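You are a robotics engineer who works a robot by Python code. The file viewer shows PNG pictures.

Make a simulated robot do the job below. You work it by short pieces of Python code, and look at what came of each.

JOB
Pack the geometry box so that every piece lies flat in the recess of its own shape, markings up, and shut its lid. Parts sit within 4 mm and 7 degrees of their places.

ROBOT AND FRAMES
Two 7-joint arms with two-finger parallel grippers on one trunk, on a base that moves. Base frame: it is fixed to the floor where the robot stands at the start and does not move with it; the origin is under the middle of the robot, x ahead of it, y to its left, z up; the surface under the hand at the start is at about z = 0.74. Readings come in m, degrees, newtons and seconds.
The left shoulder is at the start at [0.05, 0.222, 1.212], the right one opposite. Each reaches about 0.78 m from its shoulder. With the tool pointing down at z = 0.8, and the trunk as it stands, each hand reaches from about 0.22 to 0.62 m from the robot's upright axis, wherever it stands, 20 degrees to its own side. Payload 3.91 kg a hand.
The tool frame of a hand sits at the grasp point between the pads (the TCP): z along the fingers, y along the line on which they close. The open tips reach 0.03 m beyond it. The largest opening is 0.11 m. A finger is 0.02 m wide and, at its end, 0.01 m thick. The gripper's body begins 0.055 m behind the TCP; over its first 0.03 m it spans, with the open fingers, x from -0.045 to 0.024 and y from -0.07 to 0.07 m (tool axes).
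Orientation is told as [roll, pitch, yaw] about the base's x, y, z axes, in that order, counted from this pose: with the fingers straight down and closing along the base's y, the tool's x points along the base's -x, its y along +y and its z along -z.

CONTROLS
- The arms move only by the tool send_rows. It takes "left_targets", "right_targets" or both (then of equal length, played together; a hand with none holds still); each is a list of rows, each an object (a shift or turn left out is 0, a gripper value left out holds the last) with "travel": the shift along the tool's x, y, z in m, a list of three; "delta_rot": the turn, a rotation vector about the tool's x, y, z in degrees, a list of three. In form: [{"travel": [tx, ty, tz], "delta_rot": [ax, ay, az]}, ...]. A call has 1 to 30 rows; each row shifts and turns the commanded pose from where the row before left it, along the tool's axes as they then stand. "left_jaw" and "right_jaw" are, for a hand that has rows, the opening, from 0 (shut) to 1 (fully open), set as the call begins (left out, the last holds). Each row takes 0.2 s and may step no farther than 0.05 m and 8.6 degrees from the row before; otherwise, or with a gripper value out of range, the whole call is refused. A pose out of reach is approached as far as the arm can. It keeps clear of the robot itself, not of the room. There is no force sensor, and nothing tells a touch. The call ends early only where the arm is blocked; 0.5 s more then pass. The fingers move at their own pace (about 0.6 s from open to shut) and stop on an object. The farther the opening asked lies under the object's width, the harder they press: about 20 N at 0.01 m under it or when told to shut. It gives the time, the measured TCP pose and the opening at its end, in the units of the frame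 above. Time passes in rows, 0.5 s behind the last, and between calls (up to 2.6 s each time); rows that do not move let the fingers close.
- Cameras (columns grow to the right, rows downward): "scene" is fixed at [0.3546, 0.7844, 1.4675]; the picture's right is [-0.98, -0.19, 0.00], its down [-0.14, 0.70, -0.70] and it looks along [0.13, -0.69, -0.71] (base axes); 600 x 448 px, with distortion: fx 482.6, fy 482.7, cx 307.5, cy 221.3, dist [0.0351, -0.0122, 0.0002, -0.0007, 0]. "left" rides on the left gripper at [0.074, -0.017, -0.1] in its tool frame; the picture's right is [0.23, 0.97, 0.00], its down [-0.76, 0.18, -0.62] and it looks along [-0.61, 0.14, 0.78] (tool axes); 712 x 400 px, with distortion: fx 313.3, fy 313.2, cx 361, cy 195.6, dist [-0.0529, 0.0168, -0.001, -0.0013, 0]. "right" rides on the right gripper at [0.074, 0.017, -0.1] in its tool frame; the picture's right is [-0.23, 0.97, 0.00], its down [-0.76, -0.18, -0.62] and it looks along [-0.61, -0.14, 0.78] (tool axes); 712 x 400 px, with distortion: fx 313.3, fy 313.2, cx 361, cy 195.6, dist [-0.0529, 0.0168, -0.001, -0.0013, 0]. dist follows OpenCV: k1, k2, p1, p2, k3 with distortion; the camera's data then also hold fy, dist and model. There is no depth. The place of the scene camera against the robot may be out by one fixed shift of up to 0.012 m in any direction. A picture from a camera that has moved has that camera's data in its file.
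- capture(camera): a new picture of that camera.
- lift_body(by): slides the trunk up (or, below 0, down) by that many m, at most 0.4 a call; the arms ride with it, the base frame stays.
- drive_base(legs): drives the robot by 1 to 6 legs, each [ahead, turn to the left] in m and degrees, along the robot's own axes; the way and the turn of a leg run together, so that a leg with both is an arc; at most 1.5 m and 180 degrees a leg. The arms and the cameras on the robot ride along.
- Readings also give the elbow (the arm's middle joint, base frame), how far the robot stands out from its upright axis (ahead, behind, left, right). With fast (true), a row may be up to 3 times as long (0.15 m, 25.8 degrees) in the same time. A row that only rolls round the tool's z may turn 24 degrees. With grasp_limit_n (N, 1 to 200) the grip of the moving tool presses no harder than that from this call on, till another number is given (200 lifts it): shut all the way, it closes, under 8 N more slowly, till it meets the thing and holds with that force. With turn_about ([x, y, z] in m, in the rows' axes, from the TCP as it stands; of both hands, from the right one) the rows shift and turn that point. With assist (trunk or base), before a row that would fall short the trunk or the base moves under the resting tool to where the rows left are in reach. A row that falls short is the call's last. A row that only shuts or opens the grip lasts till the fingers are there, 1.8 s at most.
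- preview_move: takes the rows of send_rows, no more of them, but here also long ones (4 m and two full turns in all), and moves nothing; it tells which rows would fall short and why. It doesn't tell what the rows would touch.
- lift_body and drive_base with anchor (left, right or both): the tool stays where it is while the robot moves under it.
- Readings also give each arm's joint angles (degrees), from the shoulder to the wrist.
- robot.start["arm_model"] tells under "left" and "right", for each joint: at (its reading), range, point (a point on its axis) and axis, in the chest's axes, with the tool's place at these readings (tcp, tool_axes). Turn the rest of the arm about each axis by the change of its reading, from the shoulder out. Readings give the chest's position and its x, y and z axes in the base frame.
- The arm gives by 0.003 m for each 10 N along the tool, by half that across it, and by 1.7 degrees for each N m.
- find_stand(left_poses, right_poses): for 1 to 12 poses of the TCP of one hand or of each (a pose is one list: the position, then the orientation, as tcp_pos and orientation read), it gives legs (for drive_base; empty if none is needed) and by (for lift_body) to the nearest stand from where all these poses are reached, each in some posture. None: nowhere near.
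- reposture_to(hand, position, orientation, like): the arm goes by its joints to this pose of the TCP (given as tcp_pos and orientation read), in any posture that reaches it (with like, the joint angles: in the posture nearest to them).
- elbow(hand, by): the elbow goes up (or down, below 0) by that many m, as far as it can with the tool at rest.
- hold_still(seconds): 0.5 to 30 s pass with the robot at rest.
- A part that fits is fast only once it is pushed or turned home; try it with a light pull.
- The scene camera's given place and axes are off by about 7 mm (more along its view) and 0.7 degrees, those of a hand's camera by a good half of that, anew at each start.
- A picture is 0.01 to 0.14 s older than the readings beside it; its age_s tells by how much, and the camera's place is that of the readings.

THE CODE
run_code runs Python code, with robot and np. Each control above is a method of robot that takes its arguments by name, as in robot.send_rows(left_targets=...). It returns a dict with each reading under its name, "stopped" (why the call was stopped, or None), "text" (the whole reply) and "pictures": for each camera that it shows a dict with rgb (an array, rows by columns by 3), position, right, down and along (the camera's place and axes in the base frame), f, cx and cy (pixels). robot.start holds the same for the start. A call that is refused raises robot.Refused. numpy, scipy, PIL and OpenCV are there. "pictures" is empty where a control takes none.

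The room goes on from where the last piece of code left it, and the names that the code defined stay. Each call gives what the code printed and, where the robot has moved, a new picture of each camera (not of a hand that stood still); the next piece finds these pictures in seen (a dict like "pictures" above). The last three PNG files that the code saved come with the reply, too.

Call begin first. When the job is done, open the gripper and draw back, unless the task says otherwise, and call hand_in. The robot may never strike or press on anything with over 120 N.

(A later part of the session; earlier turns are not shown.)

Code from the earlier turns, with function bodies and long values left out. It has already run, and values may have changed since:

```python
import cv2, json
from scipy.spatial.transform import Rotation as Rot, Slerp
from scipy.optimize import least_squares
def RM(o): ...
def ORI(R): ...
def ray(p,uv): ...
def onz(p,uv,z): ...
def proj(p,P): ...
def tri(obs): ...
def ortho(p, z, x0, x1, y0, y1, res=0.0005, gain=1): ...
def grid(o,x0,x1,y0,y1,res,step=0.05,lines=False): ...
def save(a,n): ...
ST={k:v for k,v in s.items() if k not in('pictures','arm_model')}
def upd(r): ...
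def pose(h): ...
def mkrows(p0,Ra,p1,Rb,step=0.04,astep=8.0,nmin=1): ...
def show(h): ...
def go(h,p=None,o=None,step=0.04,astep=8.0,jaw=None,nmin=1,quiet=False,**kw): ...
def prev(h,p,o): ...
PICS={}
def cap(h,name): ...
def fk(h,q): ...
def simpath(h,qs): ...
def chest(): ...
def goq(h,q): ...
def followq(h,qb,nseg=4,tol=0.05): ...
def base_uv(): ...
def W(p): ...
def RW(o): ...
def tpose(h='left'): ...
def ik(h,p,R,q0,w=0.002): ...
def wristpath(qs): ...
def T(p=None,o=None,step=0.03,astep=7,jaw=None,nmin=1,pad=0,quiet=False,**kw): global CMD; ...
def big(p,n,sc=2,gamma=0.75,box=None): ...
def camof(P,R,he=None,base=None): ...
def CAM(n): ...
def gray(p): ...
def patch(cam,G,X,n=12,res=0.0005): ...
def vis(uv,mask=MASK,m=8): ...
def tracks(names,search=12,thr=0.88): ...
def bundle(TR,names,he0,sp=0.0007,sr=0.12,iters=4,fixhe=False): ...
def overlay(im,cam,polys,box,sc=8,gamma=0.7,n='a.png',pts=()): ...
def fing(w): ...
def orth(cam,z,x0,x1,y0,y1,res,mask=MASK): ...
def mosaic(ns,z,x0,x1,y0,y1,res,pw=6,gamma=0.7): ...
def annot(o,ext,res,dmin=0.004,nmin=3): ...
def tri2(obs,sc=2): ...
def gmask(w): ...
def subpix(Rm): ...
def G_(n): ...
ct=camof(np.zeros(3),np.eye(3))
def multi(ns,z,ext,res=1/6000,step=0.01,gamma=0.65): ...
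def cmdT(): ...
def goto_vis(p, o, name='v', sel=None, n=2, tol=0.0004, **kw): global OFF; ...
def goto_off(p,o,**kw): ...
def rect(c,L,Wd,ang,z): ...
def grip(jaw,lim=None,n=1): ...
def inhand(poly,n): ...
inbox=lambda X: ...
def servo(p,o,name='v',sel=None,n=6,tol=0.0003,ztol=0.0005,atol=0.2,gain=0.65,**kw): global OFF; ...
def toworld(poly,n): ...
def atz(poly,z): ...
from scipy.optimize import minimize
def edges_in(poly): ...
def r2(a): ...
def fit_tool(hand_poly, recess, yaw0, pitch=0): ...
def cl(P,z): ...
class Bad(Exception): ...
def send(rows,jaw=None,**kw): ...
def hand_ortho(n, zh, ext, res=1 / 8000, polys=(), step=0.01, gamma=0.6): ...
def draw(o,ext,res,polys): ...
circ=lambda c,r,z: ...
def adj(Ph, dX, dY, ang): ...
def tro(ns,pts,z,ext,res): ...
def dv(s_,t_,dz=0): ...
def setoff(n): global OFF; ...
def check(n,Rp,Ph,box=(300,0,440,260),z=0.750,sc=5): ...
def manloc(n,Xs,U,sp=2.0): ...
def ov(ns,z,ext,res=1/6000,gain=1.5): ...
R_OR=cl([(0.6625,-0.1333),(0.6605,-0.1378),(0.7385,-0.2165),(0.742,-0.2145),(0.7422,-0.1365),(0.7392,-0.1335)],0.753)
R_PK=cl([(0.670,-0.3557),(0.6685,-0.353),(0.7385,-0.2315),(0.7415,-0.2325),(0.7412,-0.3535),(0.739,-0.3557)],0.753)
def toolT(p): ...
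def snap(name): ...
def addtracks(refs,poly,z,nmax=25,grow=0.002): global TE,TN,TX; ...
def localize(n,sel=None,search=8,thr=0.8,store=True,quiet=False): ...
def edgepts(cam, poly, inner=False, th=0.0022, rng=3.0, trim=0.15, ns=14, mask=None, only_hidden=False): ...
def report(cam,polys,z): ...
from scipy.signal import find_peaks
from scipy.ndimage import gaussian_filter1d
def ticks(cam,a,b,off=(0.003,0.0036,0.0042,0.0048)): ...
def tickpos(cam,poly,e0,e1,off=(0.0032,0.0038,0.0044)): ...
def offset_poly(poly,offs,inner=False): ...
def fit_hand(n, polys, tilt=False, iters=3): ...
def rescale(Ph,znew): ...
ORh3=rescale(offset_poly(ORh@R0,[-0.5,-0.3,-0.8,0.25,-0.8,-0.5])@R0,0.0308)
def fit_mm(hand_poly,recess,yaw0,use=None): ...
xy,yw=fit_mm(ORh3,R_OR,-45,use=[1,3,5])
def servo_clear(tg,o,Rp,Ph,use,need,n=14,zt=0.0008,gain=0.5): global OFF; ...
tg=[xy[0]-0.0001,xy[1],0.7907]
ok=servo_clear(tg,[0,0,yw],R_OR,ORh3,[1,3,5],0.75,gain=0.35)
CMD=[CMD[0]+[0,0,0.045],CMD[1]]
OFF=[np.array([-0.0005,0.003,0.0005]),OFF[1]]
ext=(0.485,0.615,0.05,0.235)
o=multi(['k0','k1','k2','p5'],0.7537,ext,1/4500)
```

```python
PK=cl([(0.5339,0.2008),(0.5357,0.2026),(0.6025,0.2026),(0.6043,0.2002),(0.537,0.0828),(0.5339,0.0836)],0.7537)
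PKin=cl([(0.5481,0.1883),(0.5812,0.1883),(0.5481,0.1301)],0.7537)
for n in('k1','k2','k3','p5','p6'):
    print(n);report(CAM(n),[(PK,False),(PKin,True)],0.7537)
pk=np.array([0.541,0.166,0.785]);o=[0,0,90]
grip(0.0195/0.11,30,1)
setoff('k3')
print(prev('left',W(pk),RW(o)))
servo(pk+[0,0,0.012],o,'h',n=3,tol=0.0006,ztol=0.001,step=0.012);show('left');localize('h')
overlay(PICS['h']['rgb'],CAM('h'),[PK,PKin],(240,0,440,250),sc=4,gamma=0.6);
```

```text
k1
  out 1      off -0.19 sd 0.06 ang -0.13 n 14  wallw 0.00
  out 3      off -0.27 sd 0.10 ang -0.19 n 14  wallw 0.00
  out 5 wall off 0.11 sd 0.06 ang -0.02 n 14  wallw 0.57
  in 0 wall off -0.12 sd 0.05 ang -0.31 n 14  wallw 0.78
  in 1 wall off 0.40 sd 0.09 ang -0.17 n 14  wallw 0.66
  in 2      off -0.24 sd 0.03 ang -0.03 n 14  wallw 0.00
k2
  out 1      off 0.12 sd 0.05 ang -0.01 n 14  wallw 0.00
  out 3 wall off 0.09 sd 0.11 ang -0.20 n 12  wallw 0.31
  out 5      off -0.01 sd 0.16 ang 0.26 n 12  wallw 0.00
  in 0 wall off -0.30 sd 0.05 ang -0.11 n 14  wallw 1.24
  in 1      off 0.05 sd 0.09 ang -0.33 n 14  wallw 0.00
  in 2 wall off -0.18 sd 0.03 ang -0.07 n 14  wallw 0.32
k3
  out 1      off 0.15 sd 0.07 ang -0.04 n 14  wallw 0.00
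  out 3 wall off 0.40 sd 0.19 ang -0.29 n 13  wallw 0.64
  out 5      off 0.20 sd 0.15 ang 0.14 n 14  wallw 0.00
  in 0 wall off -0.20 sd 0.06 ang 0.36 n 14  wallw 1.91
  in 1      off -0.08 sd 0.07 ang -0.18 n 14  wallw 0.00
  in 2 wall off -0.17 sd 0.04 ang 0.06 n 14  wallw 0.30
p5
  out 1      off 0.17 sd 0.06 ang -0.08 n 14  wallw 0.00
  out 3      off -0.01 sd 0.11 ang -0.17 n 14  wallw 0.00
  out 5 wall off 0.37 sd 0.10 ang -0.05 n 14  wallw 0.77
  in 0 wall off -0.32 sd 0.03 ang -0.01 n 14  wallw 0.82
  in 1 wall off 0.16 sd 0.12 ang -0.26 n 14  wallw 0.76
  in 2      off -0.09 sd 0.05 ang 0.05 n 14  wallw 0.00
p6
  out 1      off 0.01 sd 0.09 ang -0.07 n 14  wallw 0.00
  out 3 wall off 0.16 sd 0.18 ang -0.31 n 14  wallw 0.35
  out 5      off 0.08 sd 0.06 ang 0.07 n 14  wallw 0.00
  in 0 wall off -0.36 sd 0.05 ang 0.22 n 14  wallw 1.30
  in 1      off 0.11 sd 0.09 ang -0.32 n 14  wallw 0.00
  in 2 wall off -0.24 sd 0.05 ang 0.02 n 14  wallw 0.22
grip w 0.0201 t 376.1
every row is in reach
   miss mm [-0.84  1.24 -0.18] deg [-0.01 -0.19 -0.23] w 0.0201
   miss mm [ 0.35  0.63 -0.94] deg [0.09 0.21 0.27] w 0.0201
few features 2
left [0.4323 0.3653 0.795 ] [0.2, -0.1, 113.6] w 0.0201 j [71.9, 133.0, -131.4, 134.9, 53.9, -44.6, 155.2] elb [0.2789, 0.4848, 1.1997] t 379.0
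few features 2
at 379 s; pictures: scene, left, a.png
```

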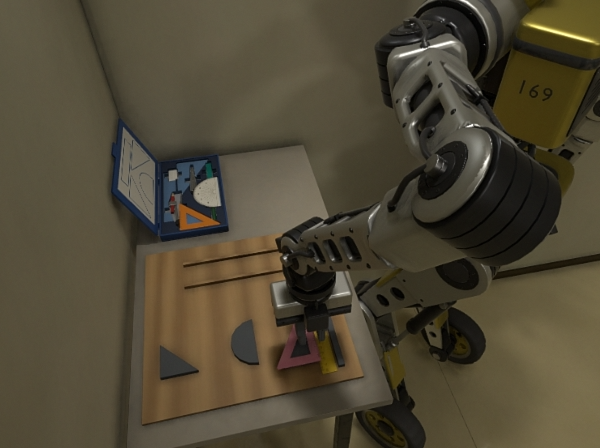

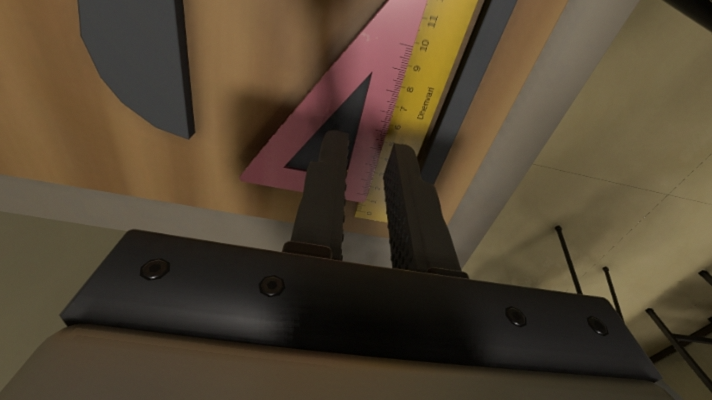

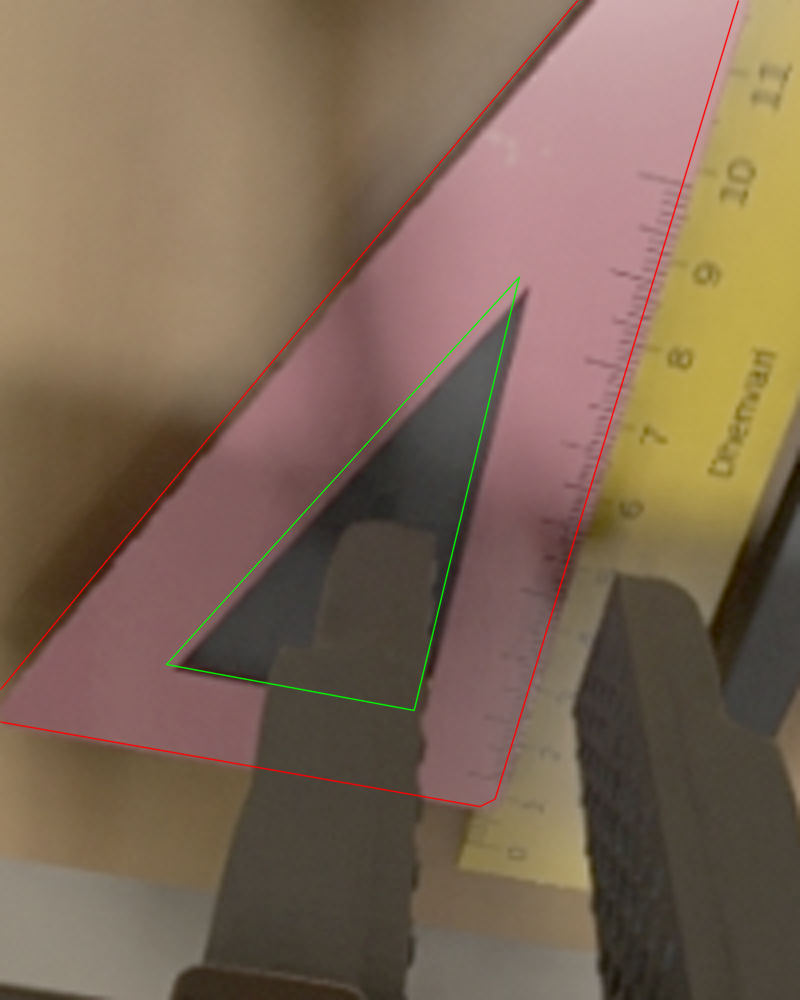

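```python
PK=cl([(0.5339,0.2008),(0.5357,0.2027),(0.6028,0.2027),(0.6045,0.2001),(0.5368,0.0829),(0.5339,0.0836)],0.7537)
PKin=cl([(0.548,0.1885),(0.5814,0.1885),(0.548,0.1303)],0.7537)
def loc_edges(n,polys,iters=3,wmax=0.45,quiet=False):
    p=PICS[n];P0,R0_=toolT(p);x=np.zeros(6);m=gmask(p['w'])
    mk=lambda x:(P0+x[:3]*1e-3,Rot.from_rotvec(np.radians(x[3:])).as_matrix()@R0_)
    for it in range(iters):
        cam=camof(*mk(x),base=p);ob=[]
        for P,inner in polys:
            for k,a,nrm,wall,U in edgepts(cam,P,inner,mask=m,rng=4.5 if it==0 else 2.5,ns=24,trim=0.08):
                ww=2.2*((cam['position']-a)@nrm)/(cam['position'][2]-a[2])
                if ww<wmax or inner:ob.append((P[k],P[k+1],ray(camof(np.zeros(3),np.eye(3),base=p),U)))
        def f(x):
            P,R=mk(x);c=camof(P,R,base=p)['position'];r=[]
            for A,B,Dr in ob:
                nn=np.cross(A-c,B-c);nn/=np.linalg.norm(nn);r.append(Dr@R.T@nn*313/0.6)
            return np.r_[np.concatenate(r),x[:3]/1.5,x[3:]/0.12]
        r=least_squares(f,x,loss='soft_l1');x=r.x
    p['ref']=mk(x)
    if not quiet:print('edge loc',n,p['ref'][0],np.round(ORI(p['ref'][1]),2),'x',np.round(x,2),'edges',len(ob),'rms %.2f'%(np.sqrt(np.mean(r.fun[:-6]**2))*0.6))
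    return p['ref']
def tickpk(cam,poly):
    a=poly[0];b=poly[5];d=(b-a)/np.linalg.norm(b-a);nr=np.array([d[1],-d[0],0])
    if nr@(poly[:-1].mean(0)-a)<0:nr=-nr
    s_=np.arange(0.001,0.088,0.00005);G=np.log(gray(cam)+5);pr=0
    for o_ in(0.0042,0.0047,0.0052):
        uv=proj(cam,a+s_[:,None]*d+nr*o_).astype(np.float32);pr=pr+cv2.remap(G,uv[None,:,0],uv[None,:,1],cv2.INTER_CUBIC)[0]
    pr=gaussian_filter1d(pr,30)-gaussian_filter1d(pr,4);pk_,_=find_peaks(pr,distance=150,height=0.04)
    x_=s_[pk_]*1e3;k=np.round((x_-4.2)/10);ok=np.abs(x_-4.2-10*k)<1.5;print(np.round(x_,2),'spacing',np.polyfit(k[ok],x_[ok],1))
pp=[(PK,False),(PKin,True)]
for n in('k1','k2','p5','p6'):tickpk(CAM(n),PK)
loc_edges('h',pp);tickpk(CAM('h'),PK);setoff('h')
goto_off(pk+[0,0,0.005],o,step=0.008,pad=2);snap('h');loc_edges('h',pp);tickpk(CAM('h'),PK);setoff('h')
P_,R_=PICS['h']['ref']
foot=[atz(np.array([[x,y,0.03] for x,y in[(0.01,s_*0.01),(0.01,s_*0.02),(-0.01,s_*0.02),(-0.01,s_*0.01),(0.01,s_*0.01)]])@R_.T+P_,0.7537) for s_ in(1,-1)]
overlay(PICS['h']['rgb'],CAM('h'),[PK,PKin]+foot,(240,0,440,250),sc=4,gamma=0.6);print(foot[1])
```

```text
[ 4.15 14.1  24.25 34.15 44.   54.   63.9  73.8  83.7 ] spacing [9.9408 4.2422]
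[ 3.75 13.9  24.2  33.9  43.9  54.05 63.85 73.95 83.9 ] spacing [10.0033  3.92  ]
[ 4.   13.85 24.2  34.1  43.85 54.3  64.05 74.   84.  ] spacing [10.0058  4.0156]
[ 3.95 13.9  23.85 33.85 43.75 54.05 63.95 74.   84.2 ] spacing [10.0283  3.8311]
edge loc h [0.5423 0.166  0.7965] [ 0.21 -0.08 90.27] x [ 1.21 -0.2  -0.16 -0.02  0.01 -0.03] edges 5 rms 0.32
[ 4.05 13.9  24.1  33.9  43.75 53.8  63.9  73.8  83.85] spacing [9.9733 4.0011]
T [0.5401 0.1657 0.7896] [-0.2  0.  89.8] err [0.9 3.  1.1] [ 0.26 -0.22 -0.33] w 0.0201 j [73, 132, -133, 134, 51, -43, 156]
edge loc h [0.5403 0.1662 0.7904] [-0.2   0.02 89.73] x [-0.7   0.24  0.37 -0.02 -0.   -0.07] edges 5 rms 0.23
[ 3.85 13.9  23.85 33.85 43.7  53.8  63.8  73.75 83.8 ] spacing [9.9867 3.8644]
[[0.5504 0.1562 0.7537]
 [0.5604 0.1561 0.7537]
 [0.5605 0.1761 0.7537]
 [0.5505 0.1762 0.7537]
 [0.5504 0.1562 0.7537]]
at 380 s; pictures: scene, left, a.png
```

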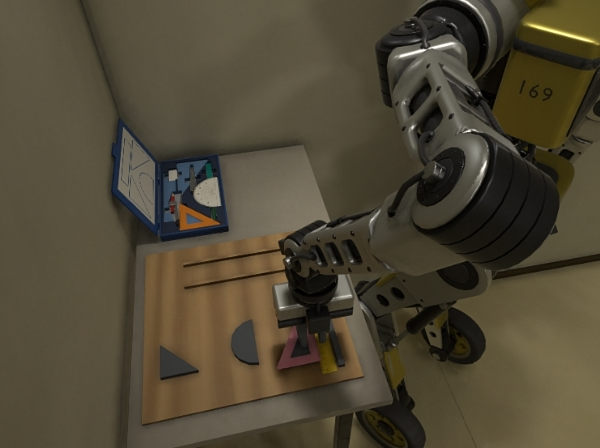

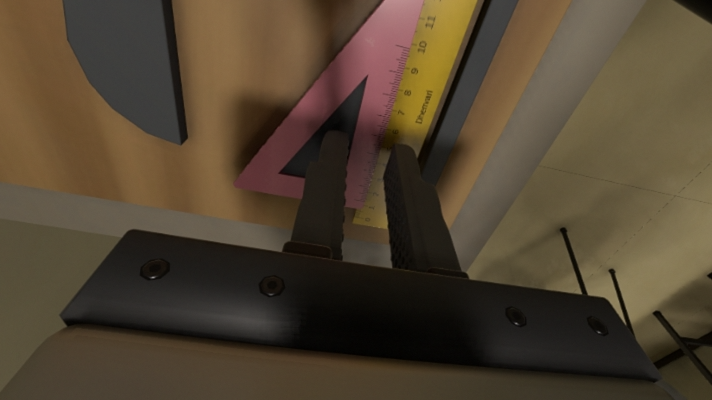

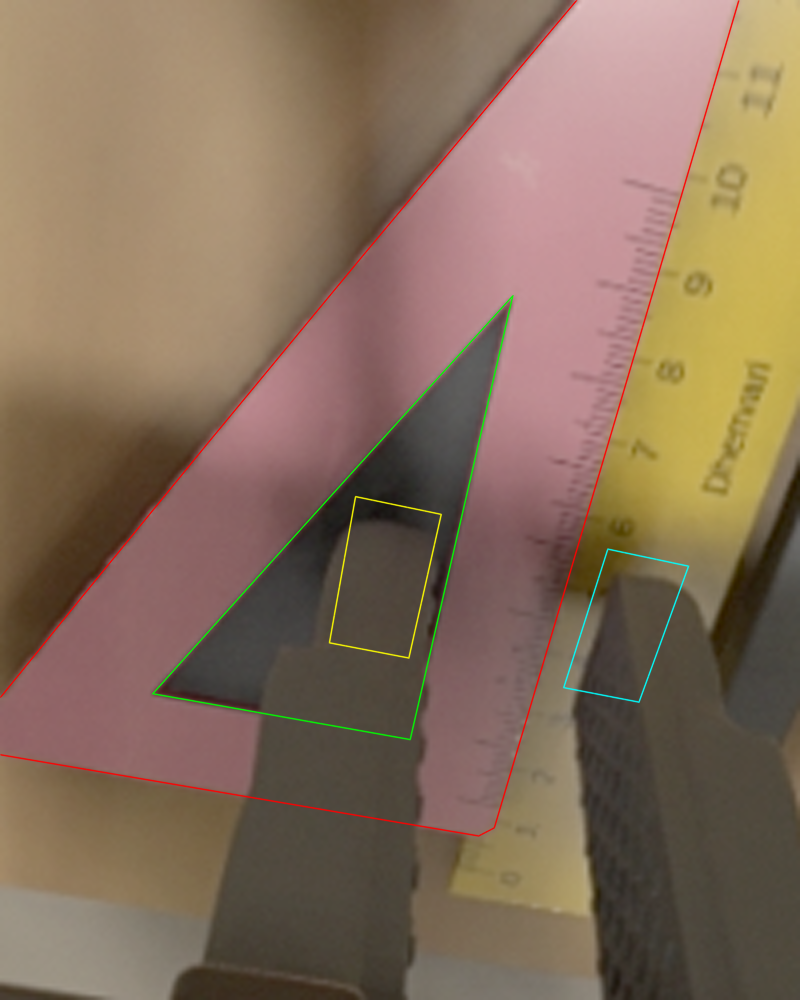

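```python
goto_off([0.5409,0.1665,0.785],o,step=0.004,pad=2);snap('g0');loc_edges('g0',pp)
goto_off([0.5409,0.1665,0.7838],o,step=0.004,pad=2);snap('g0');loc_edges('g0',pp);tickpk(CAM('g0'),PK)
grip(0,7,4)
snap('g1');loc_edges('g1',pp);tickpk(CAM('g1'),PK)
goto_off([0.5409,0.1665,0.795],o,step=0.003,pad=1);snap('g2')
PKh=inhand(PK,'g1');PKih=inhand(PKin,'g1');zh=PKh[:,2].mean();print(zh)
ext=(-0.07,0.045,-0.07,0.02)
save(np.hstack([hand_ortho(n,zh,ext,1/7000,polys=[PKh,PKih]) for n in('g1','g2')]),'a.png')
```

```text
T [0.5424 0.1652 0.7857] [-0.1  0.3 90.3] err [2.6 2.3 2.6] [-0.05 -0.32 -0.1 ] w 0.02 j [73, 132, -134, 133, 51, -43, 156]
edge loc g0 [0.5412 0.1664 0.7868] [-0.1   0.33 90.13] x [ 0.26 -0.08  1.8  -0.03 -0.   -0.17] edges 5 rms 0.26
T [0.5426 0.1652 0.7857] [-0.1  0.2 90.3] err [2.8 2.2 3.8] [ 0.05 -0.32 -0.1 ] w 0.0198 j [73, 132, -134, 133, 51, -43, 156]
edge loc g0 [0.5413 0.1664 0.7868] [-0.1   0.23 90.15] x [ 0.41 -0.14  2.97 -0.03 -0.   -0.15] edges 5 rms 0.24
[ 4.   13.9  23.8  33.85 43.85 53.85 63.75 73.75 83.75] spacing [9.9742 3.9367]
grip w 0.0167 t 387.2
edge loc g1 [0.5427 0.1664 0.7868] [-0.    0.32 90.12] x [ 1.83 -0.12  3.01 -0.02 -0.   -0.18] edges 5 rms 0.23
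[ 3.95 14.   23.85 34.05 43.9  53.9  63.75 73.7  83.8 ] spacing [9.9692 4.0011]
T [0.5418 0.1651 0.7931] [-0.1  0.3 90.3] err [ 2.   2.1 -0. ] [-0.05 -0.32 -0.1 ] w 0.0001 j [72, 133, -132, 134, 52, -43, 155]
0.03310566431065448
at 389 s; pictures: scene, left, a.png
```

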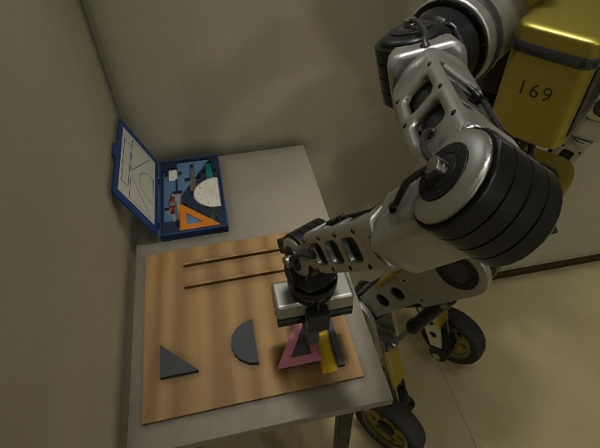

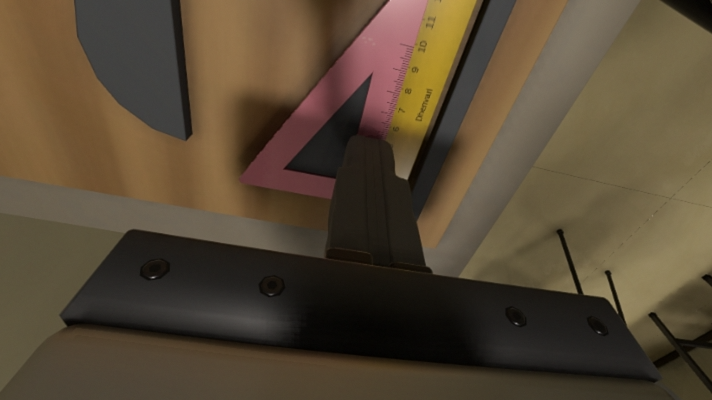

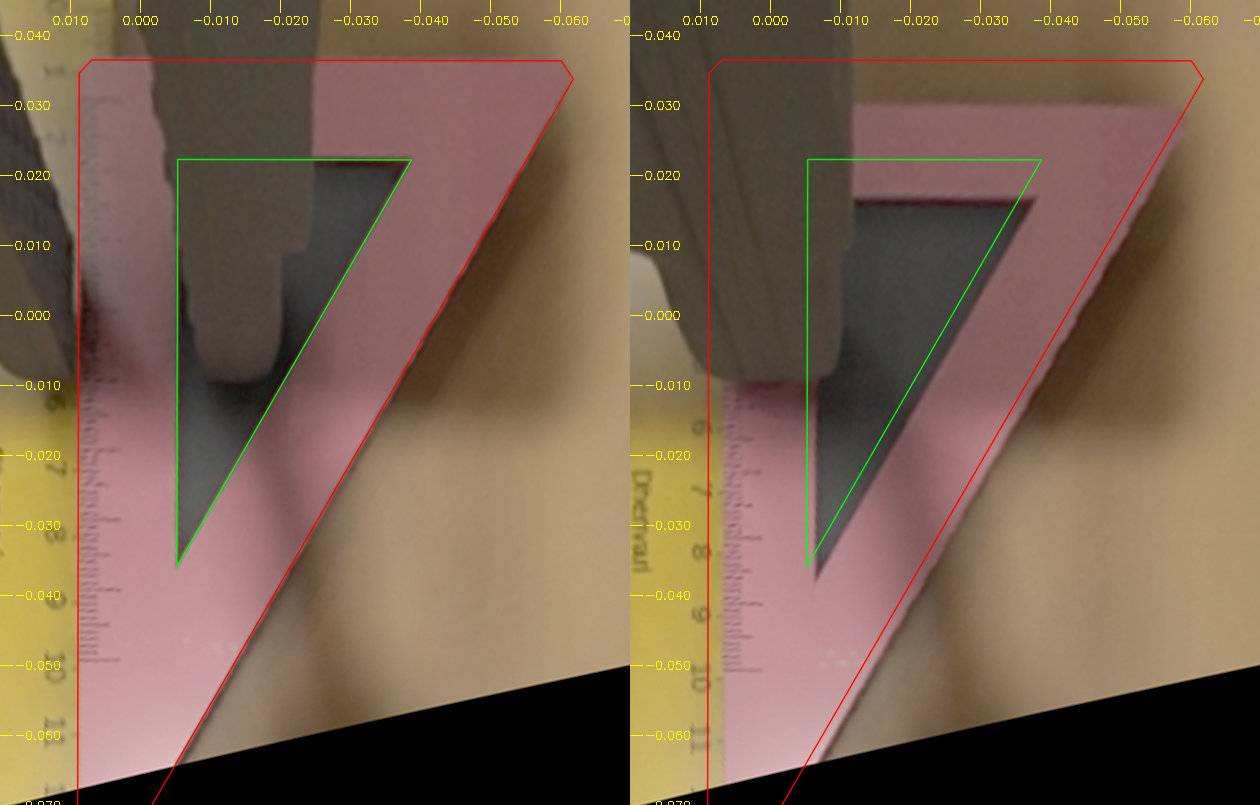

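```python
grip(0.0185/0.11,30,2)
snap('h');loc_edges('h',pp);setoff('h')
goto_off([0.5409,0.1665,0.790],o,step=0.004,pad=2);snap('h');loc_edges('h',pp);setoff('h')
for z in(0.788,0.787,0.7864):
    goto_off([0.5409,0.1665,z],o,step=0.004,pad=2,quiet=True);snap('g0');L=loc_edges('g0',pp)
    if L[0][2]<0.7871:break
grip(0,7,4)
snap('g1');loc_edges('g1',pp)
PKh=inhand(PK,'g1');PKih=inhand(PKin,'g1');zh=PKh[:,2].mean();print(zh)
save(np.hstack([hand_ortho(n,zh,ext,1/7000,polys=[PKh,PKih]) for n in('g0','g1')]),'a.png')
```

```text
grip w 0.0181 t 389.3
edge loc h [0.5422 0.1665 0.795 ] [-0.1   0.33 90.16] x [ 1.32 -0.02 -0.03 -0.03 -0.   -0.14] edges 5 rms 0.24
T [0.5417 0.1646 0.7896] [ 0.1 -0.1 89.9] err [3.2 1.6 1.5] [ 0.02 -0.22 -0.33] w 0.0181 j [74, 132, -134, 134, 51, -44, 155]
edge loc h [0.5415 0.1664 0.7899] [ 0.09 -0.08 89.79] x [ 0.58 -0.1  -0.15 -0.02 -0.01 -0.11] edges 6 rms 0.24
edge loc g0 [0.5407 0.1666 0.7878] [-0.01 -0.08 89.69] x [-0.18  0.06 -0.17 -0.02 -0.01 -0.11] edges 6 rms 0.23
edge loc g0 [0.5406 0.1666 0.787 ] [-0.   -0.08 89.72] x [-0.27  0.05  0.   -0.02 -0.   -0.08] edges 6 rms 0.26
grip w 0.0003 t 393.5
edge loc g1 [0.5416 0.1668 0.7868] [-0.11  0.   90.14] x [ 0.7   0.31 -0.19 -0.   -0.01 -0.16] edges 6 rms 0.39
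0.03313300778773992
at 394 s; pictures: scene, left, a.png
```

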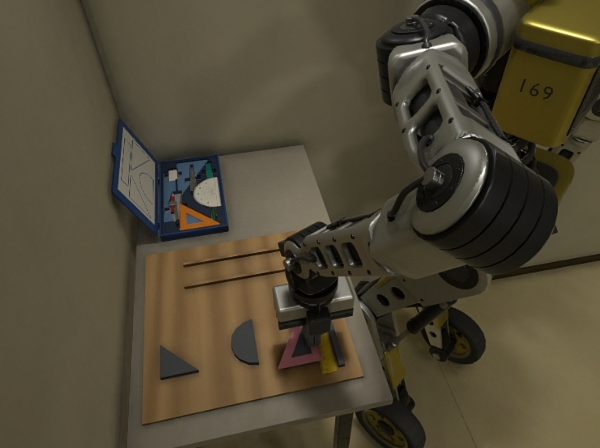

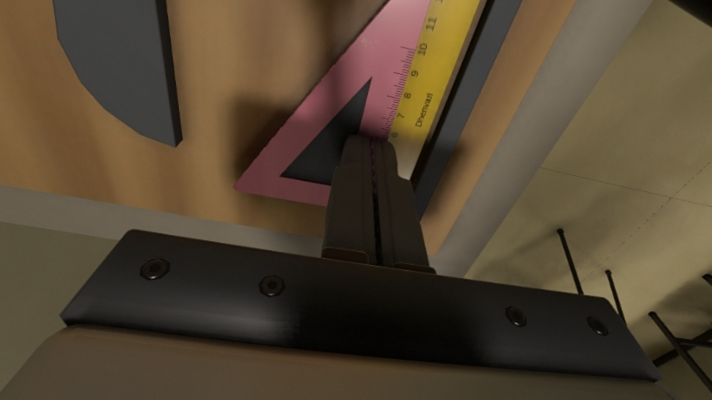

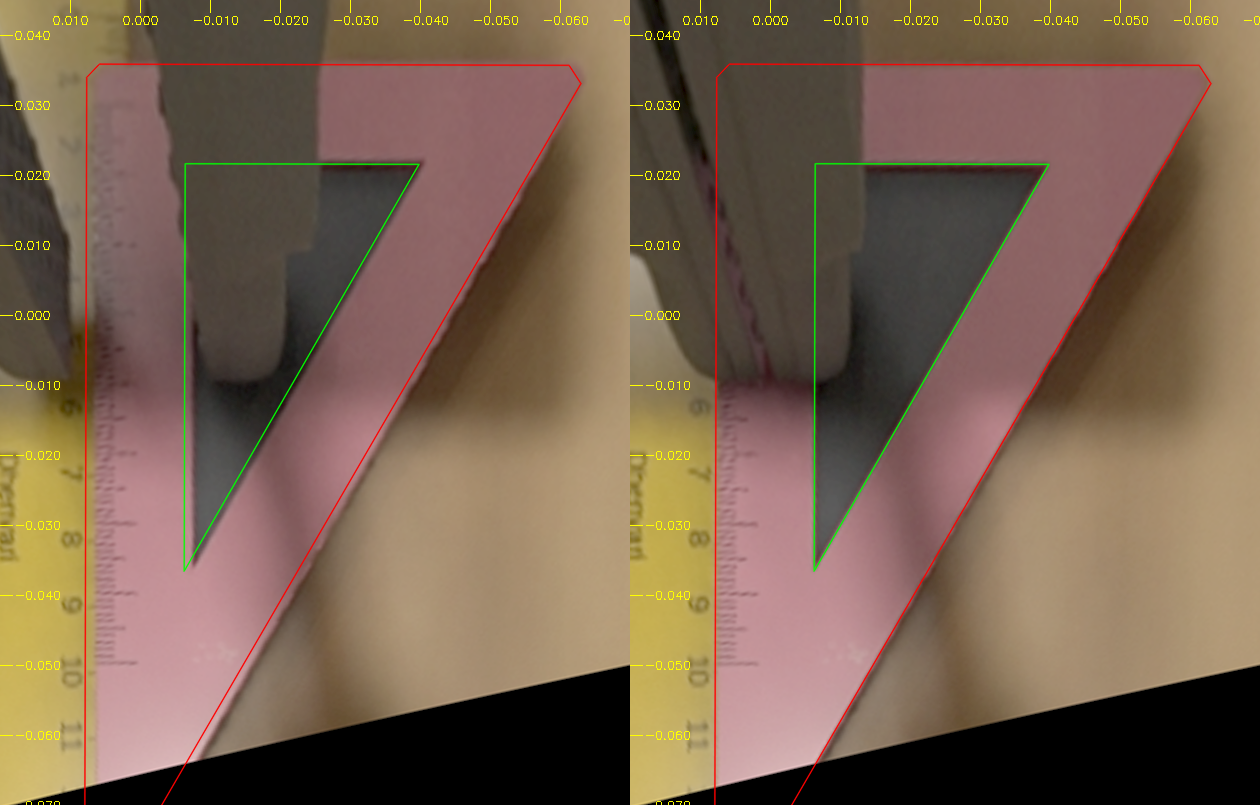

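```python
goto_off([0.5409,0.1665,0.815],[0,0,90],step=0.008)
o=[0,-10,60.06];Rg=RM(o)
pk=np.array([0.5600,0.1846,0.7537])-0.0303*Rg[:,2];print(pk)
grip(0.069/0.11,30,1)
print(prev('left',W(pk),RW(o)))
goto_off(pk+[0,0,0.03],o)
goto_off(pk+[0,0,0.012],o,step=0.01,pad=2);snap('h');loc_edges('h',pp);setoff('h');tickpk(CAM('h'),PK)
def feet(n,w,z):
    P_,R_=PICS[n]['ref'];return [atz(np.array([[x,y,0.033] for x,y in[(0.01,s_*w/2),(0.01,s_*(w/2+0.01)),(-0.01,s_*(w/2+0.01)),(-0.01,s_*w/2),(0.01,s_*w/2)]])@R_.T+P_,z) for s_ in(1,-1)]
overlay(PICS['h']['rgb'],CAM('h'),[PK,PKin]+feet('h',0.069,0.7537),(240,0,500,250),sc=4,gamma=0.6);
```

```text
T [0.5404 0.1657 0.8132] [-0.1  0.  90.2] err [ 2.5  2.6 -0.1] [-0.   -0.33 -0.24] w 0.0003 j [69, 135, -128, 137, 55, -45, 153]
[0.5574 0.18   0.7835]
grip w 0.0687 t 395.8
every row is in reach
T [0.5562 0.1789 0.8123] [  0. -10.  60.] err [1.9 2.3 0.5] [-0.   -0.23 -0.5 ] w 0.0687 j [64, 129, -126, 138, 41, -49, 139]
T [0.5558 0.179  0.7944] [  0.1 -10.1  60.1] err [1.5 2.4 0.6] [ 0.13 -0.19 -0.38] w 0.0687 j [67, 126, -131, 135, 38, -48, 143]
edge loc h [0.5571 0.1802 0.795 ] [  0.08 -10.11  59.89] x [-0.26  0.15 -0.53 -0.   -0.03 -0.21] edges 6 rms 0.16
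[ 4.05 13.9  24.1  34.05 43.9  53.95 63.95 75.85] spacing [9.9857 4.0286]
at 398 s; pictures: scene, left, a.png
```

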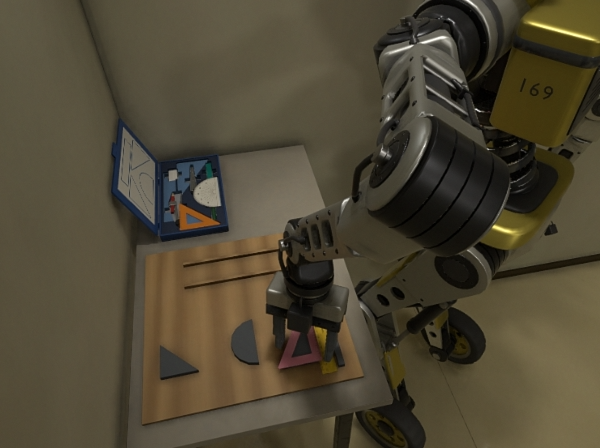

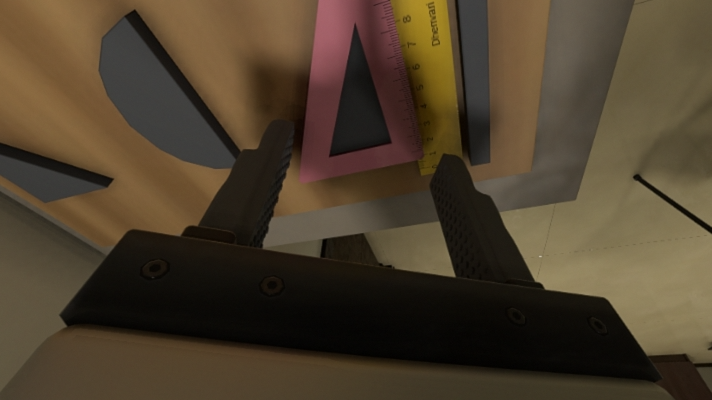

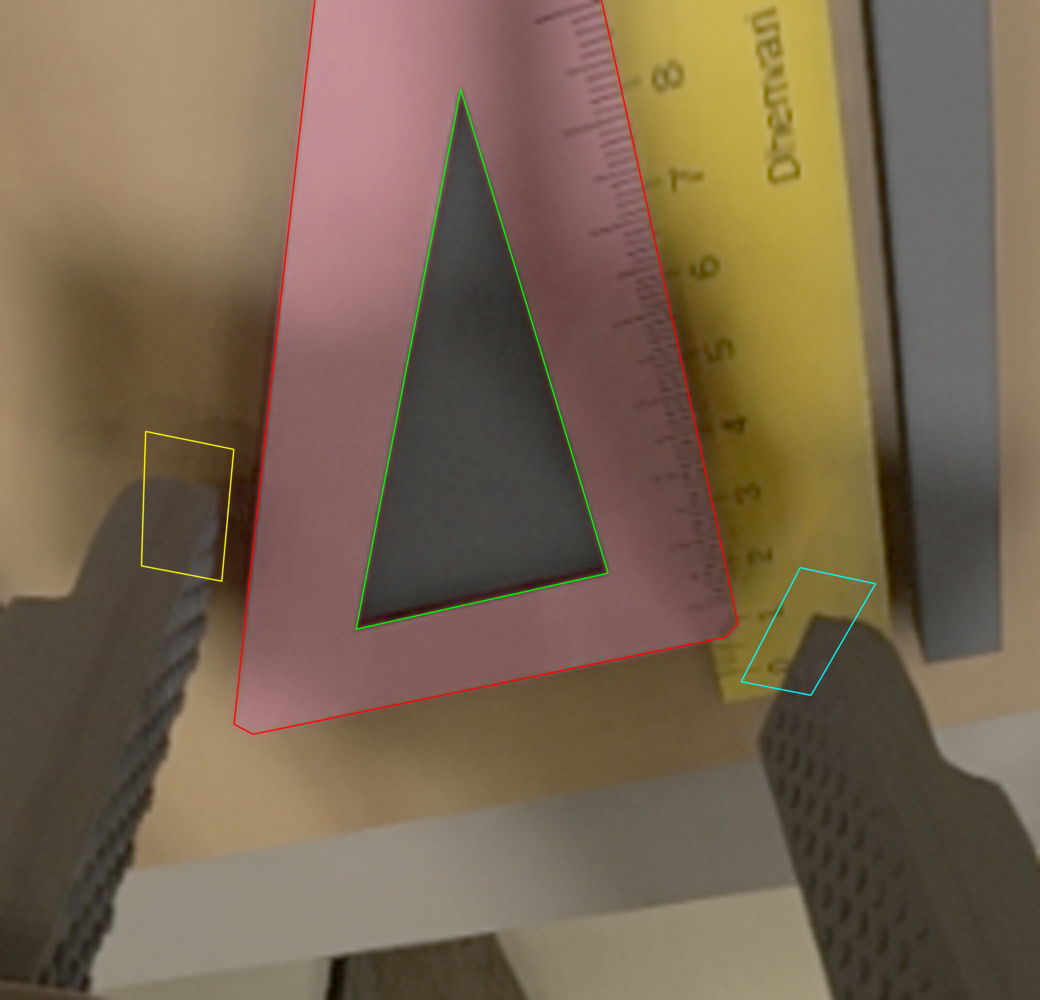

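```python
goto_off(pk,o,step=0.006,pad=2);snap('g0');L=loc_edges('g0',pp);setoff('g0')
for i in range(3):
    e=L[0]-pk
    if np.abs(e).max()<0.0006:break
    c=cmdT();T(c[0]-0.6*e,c[1],pad=2,quiet=True);snap('g0');L=loc_edges('g0',pp);setoff('g0')
grip(0,7,4)
grip(0,10,2)
snap('g1');loc_edges('g1',pp);tickpk(CAM('g1'),PK)
goto_off(pk+[0,0,0.015],o,step=0.004,pad=1);snap('g2')
PKh=inhand(PK,'g1');PKih=inhand(PKin,'g1');print(PKh)
a=overlay(PICS['g1']['rgb'],ct,[PKh,PKih],(270,0,460,230),sc=4,n=None,gamma=0.55);b=overlay(PICS['g2']['rgb'],ct,[PKh,PKih],(270,0,460,230),sc=4,n=None,gamma=0.55)
save(np.hstack([a,b]),'a.png')
```

```text
T [0.5557 0.1788 0.7842] [  0.1 -10.1  60.1] err [1.1 2.3 1.8] [ 0.27 -0.18 -0.53] w 0.0687 j [68, 124, -133, 134, 36, -48, 144]
edge loc g0 [0.5578 0.1791 0.7847] [  0.07 -10.11  59.9 ] x [ 0.44 -0.9   1.13 -0.01 -0.03 -0.21] edges 6 rms 0.15
edge loc g0 [0.5574 0.1798 0.7836] [  0.07 -10.1   59.9 ] x [-0.11  0.1  -0.38 -0.01 -0.03 -0.2 ] edges 6 rms 0.16
grip w 0.061 t 401.5
grip w 0.0611 t 402.0
edge loc g1 [0.5575 0.1799 0.7834] [  0.09 -10.1   60.  ] x [ 0.02  0.1  -0.23 -0.   -0.01 -0.1 ] edges 6 rms 0.13
[ 4.15 14.15 24.05 34.05 44.   54.05 63.95 79.35] spacing [9.9696 4.1482]
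T [0.5561 0.1795 0.7981] [-0.1 -9.8 60.4] err [1.9 2.2 1.5] [ 0.03 -0.2  -0.41] w 0.0611 j [66, 126, -130, 136, 39, -48, 142]
[[-0.001   0.0308  0.0304]
 [-0.0035  0.0302  0.0308]
 [-0.0366 -0.0279  0.0366]
 [-0.0352 -0.0307  0.0364]
 [ 0.0981 -0.0306  0.0126]
 [ 0.0989 -0.0278  0.0125]
 [-0.001   0.0308  0.0304]]
at 403 s; pictures: scene, left, a.png
```

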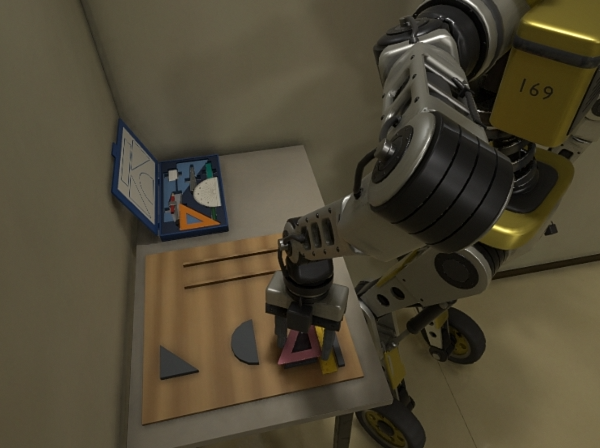

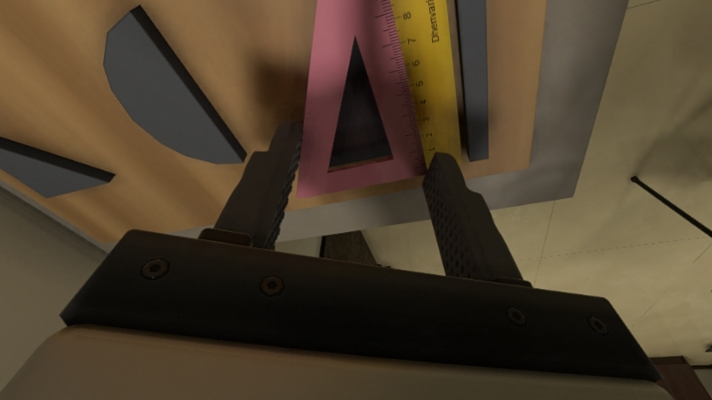

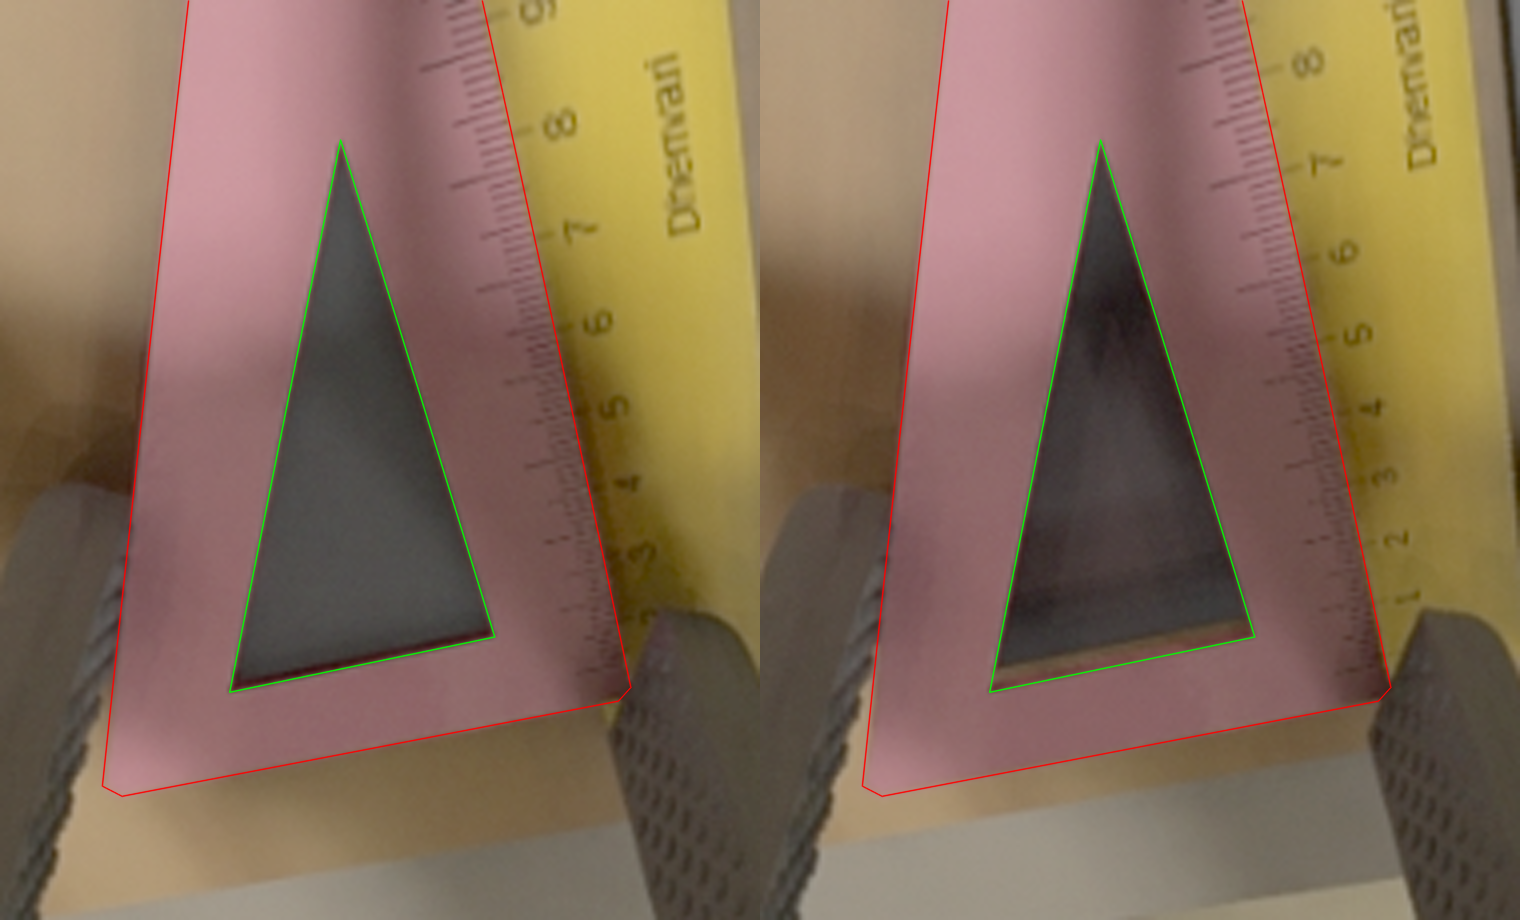

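```python
ext=(0.66,0.75,-0.365,-0.225);res=1/11000
save(draw(grid(np.clip((mosaic(['b7','b13','b14','b12','b8','c1','c2'],0.753,*ext,res,pw=6,gamma=0.55).astype(float)-45)*2.0,0,255).astype(np.uint8),*ext,res,0.01),ext,res,[R_PK]),'b.png')
def fit_gen(h,recess,yaw0,pitch,use):
    N,D=edges_in(recess);N,D=N[use],D[use]
    def clr(x):
        Q=(h@RM([0,pitch,x[2]]).T)[:,:2]+x[:2]*1e-3;return ((Q@N.T-D).min(0))*1e3
    xy,yw=fit_tool(h,recess,yaw0,pitch);x0=np.r_[xy*1e3,yw]
    r=minimize(lambda x:np.log(np.exp(-6*clr(x)).sum()),x0,method='Nelder-Mead',options=dict(xatol=1e-3,fatol=1e-7,maxiter=3000,initial_simplex=x0+np.vstack([np.zeros(3),0.3*np.eye(3)])))
    print('mm',r.x,np.round(clr(r.x),2));return r.x[:2]*1e-3,r.x[2]
xy,yw=fit_gen(PKh,R_PK,-120,-10.1,[1,3,5])
goto_off([0.58,0.16,0.84],[0,-10.1,55],step=0.02)
goto_off([0.64,0.04,0.84],[0,-10.1,-30],step=0.02,astep=5)
goto_off([0.66,-0.10,0.84],[0,-10.1,-115],step=0.02,astep=5)
OFF=[np.array([-0.002,0.0023,0.0005]),OFF[1]]
print(prev('left',W([xy[0],xy[1],0.80]),RW([0,-10.1,yw])))
goto_off([0.70,-0.29,0.83],[0,-10.1,yw],step=0.02,pad=2);snap('h');localize('h',sel=inbox)
big(PICS['h'],'a.png',gamma=0.55)
```

```text
fit [ 716.9188 -331.5759 -119.9183] clear [1.76 0.59 2.97 0.74 1.2  1.28]
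mm [ 716.8777 -331.985  -119.9183] [0.76 0.78 0.87]
T [0.5772 0.159  0.8394] [-0.  -9.8 55.5] err [0.3 1.7 1.3] [ 0.01 -0.04 -0.24] w 0.0611 j [60, 129, -114, 140, 50, -52, 133]
T [0.6372 0.0399 0.839 ] [ -0.1 -10.  -29.8] err [0.3 2.7 0.9] [ 0.22 -0.07 -0.55] w 0.0611 j [49, 110, -93, 134, 56, -46, 61]
T [ 0.6557 -0.101   0.8394] [   0.   -10.3 -114.6] err [-1.2  1.8  1.3] [ 0.08 -0.13 -0.34] w 0.0611 j [49, 84, -75, 117, 80, -60, -29]
every row is in reach
T [ 0.7011 -0.2897  0.8308] [   0.   -10.4 -119.4] err [-0.9  2.6  1.3] [-0.   -0.06 -0.22] w 0.0611 j [62, 47, -74, 79, 79, -73, -37]
loc h n 45 med 0.80 tcp [ 0.7    -0.2878  0.8322] vs cmd mm [-0.   2.2  2.2] rot [-0.   -0.04 -0.12] ori [   0.   -10.4 -119.5]
at 415 s; pictures: scene, left, b.png, a.png
```

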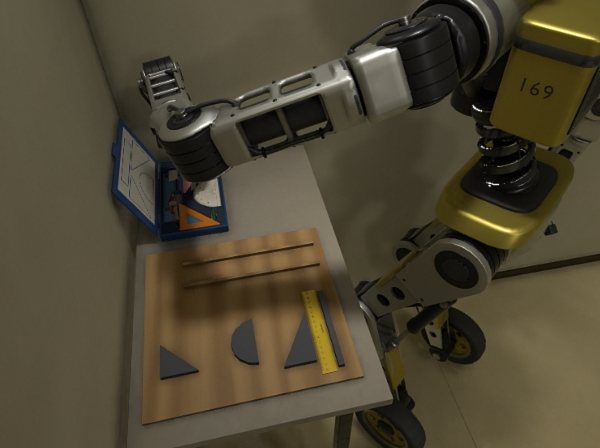

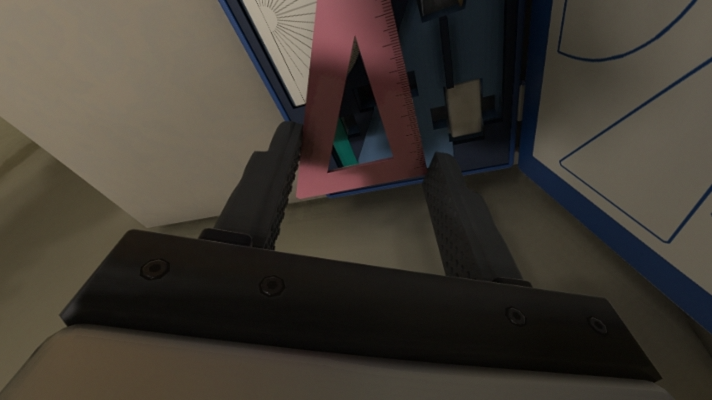

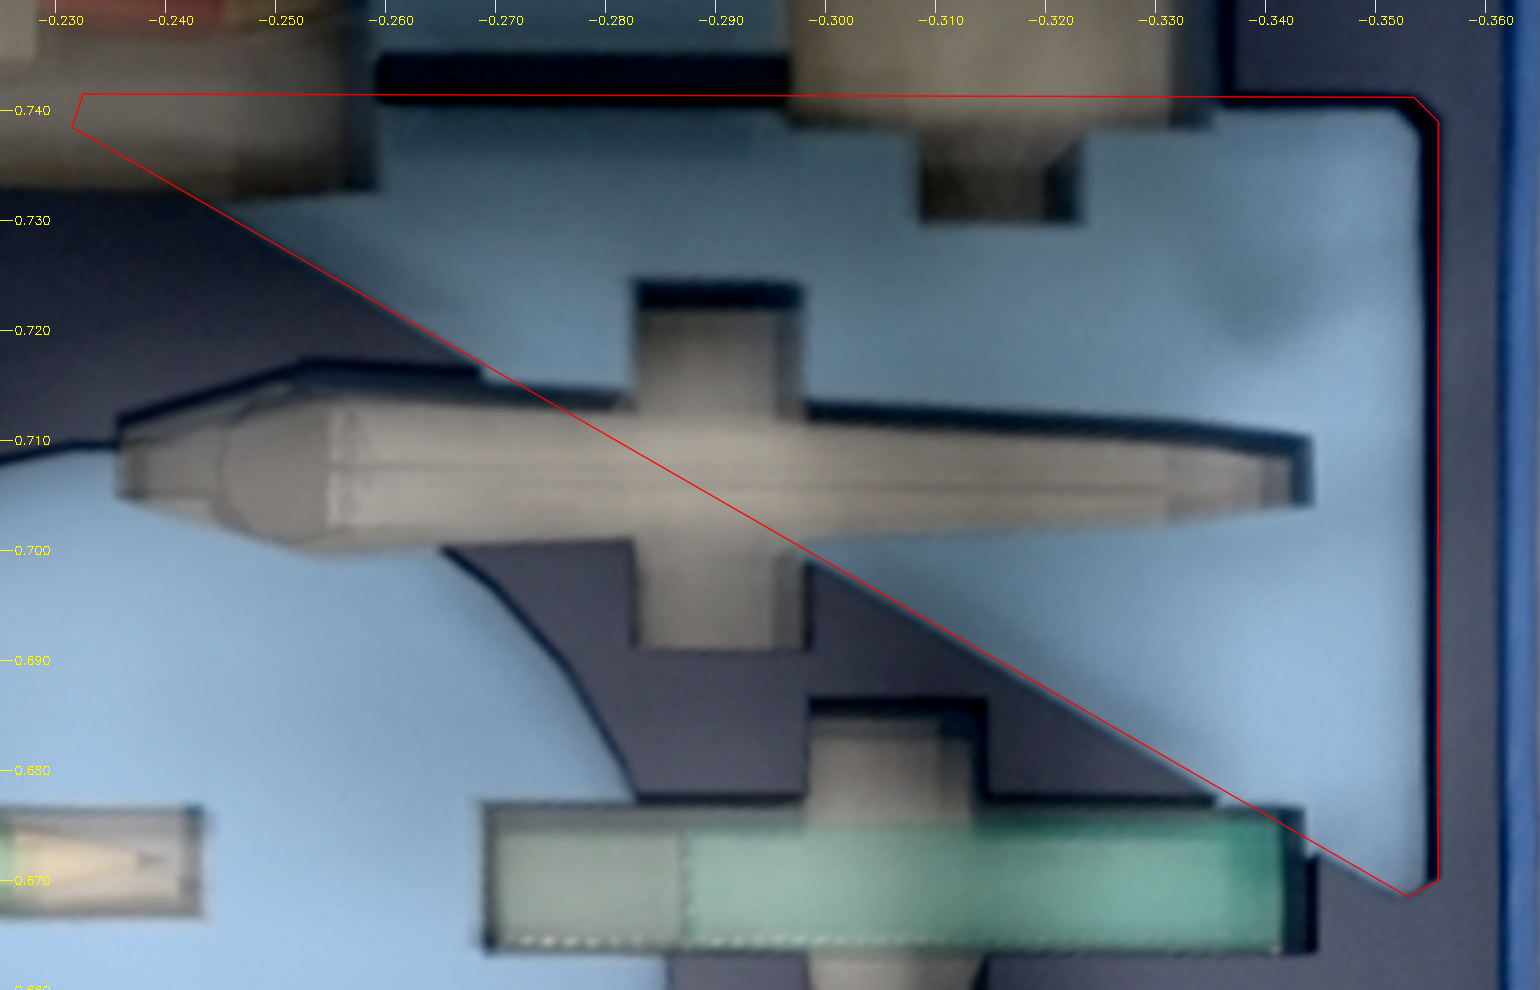

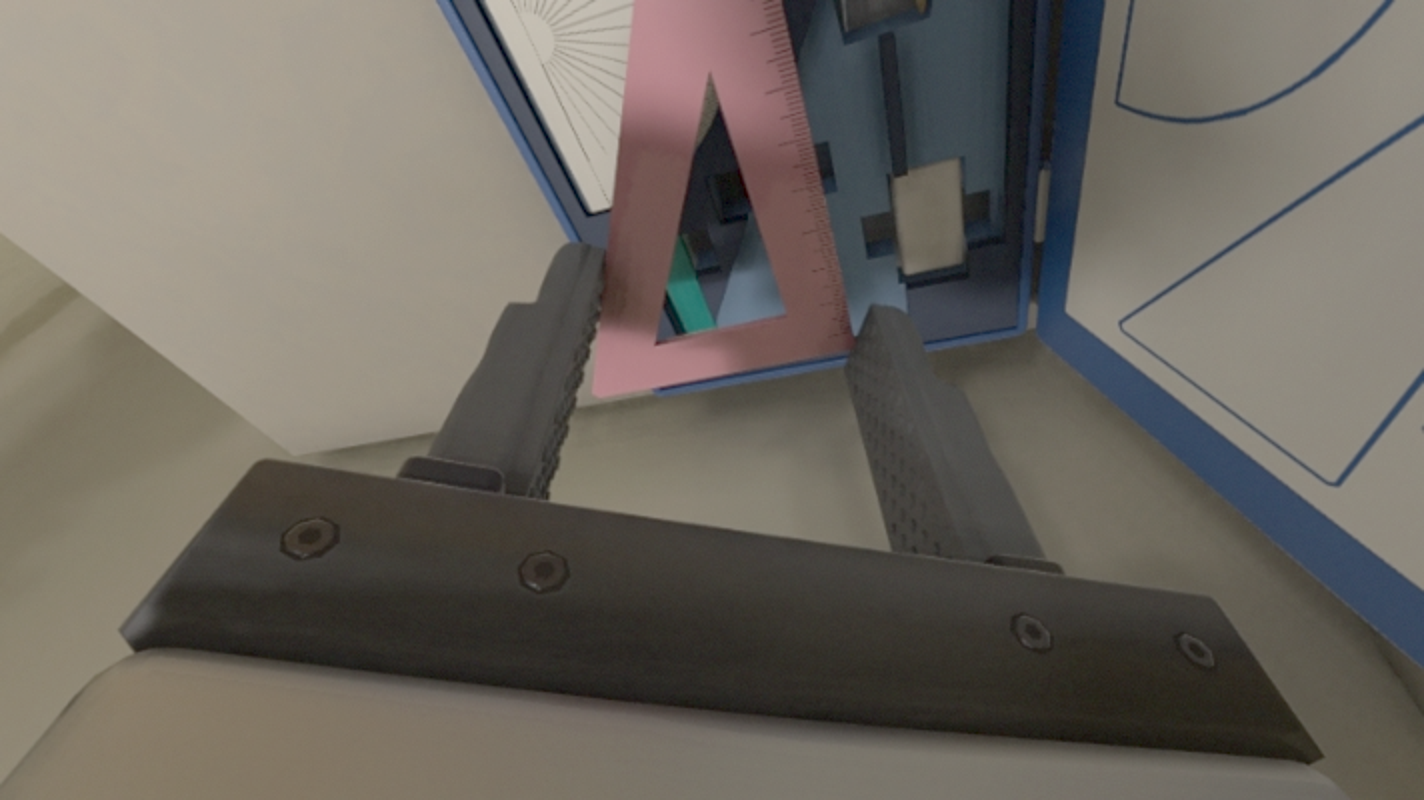

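```python
import inspect
snap('h2');L=localize('h2',sel=inbox)
print(L[0],ORI(L[1]),tpose())
check('h2',R_PK,PKh,box=(200,0,560,330),sc=3)
cap('scene','s_now')
save(big(PICS['s_now']['rgb'],2) if False else cv2.resize(PICS['s_now']['rgb'],None,fx=2,fy=2,interpolation=cv2.INTER_CUBIC),'b.png')
```

```text
loc h2 n 47 med 0.78 tcp [ 0.6999 -0.2877  0.8322] vs cmd mm [-0.1  2.3  2.2] rot [-0.02 -0.05 -0.14] ori [   0.1  -10.4 -119.5]
[ 0.6999 -0.2877  0.8322] [   0.0553  -10.387  -119.5475] (array([ 0.7011, -0.2897,  0.8308]), array([   0. ,  -10.4, -119.4]))
clear [  8.04 -36.63 -33.04  17.77  44.15  44.68]
at 415 s; pictures: a.png, b.png
```

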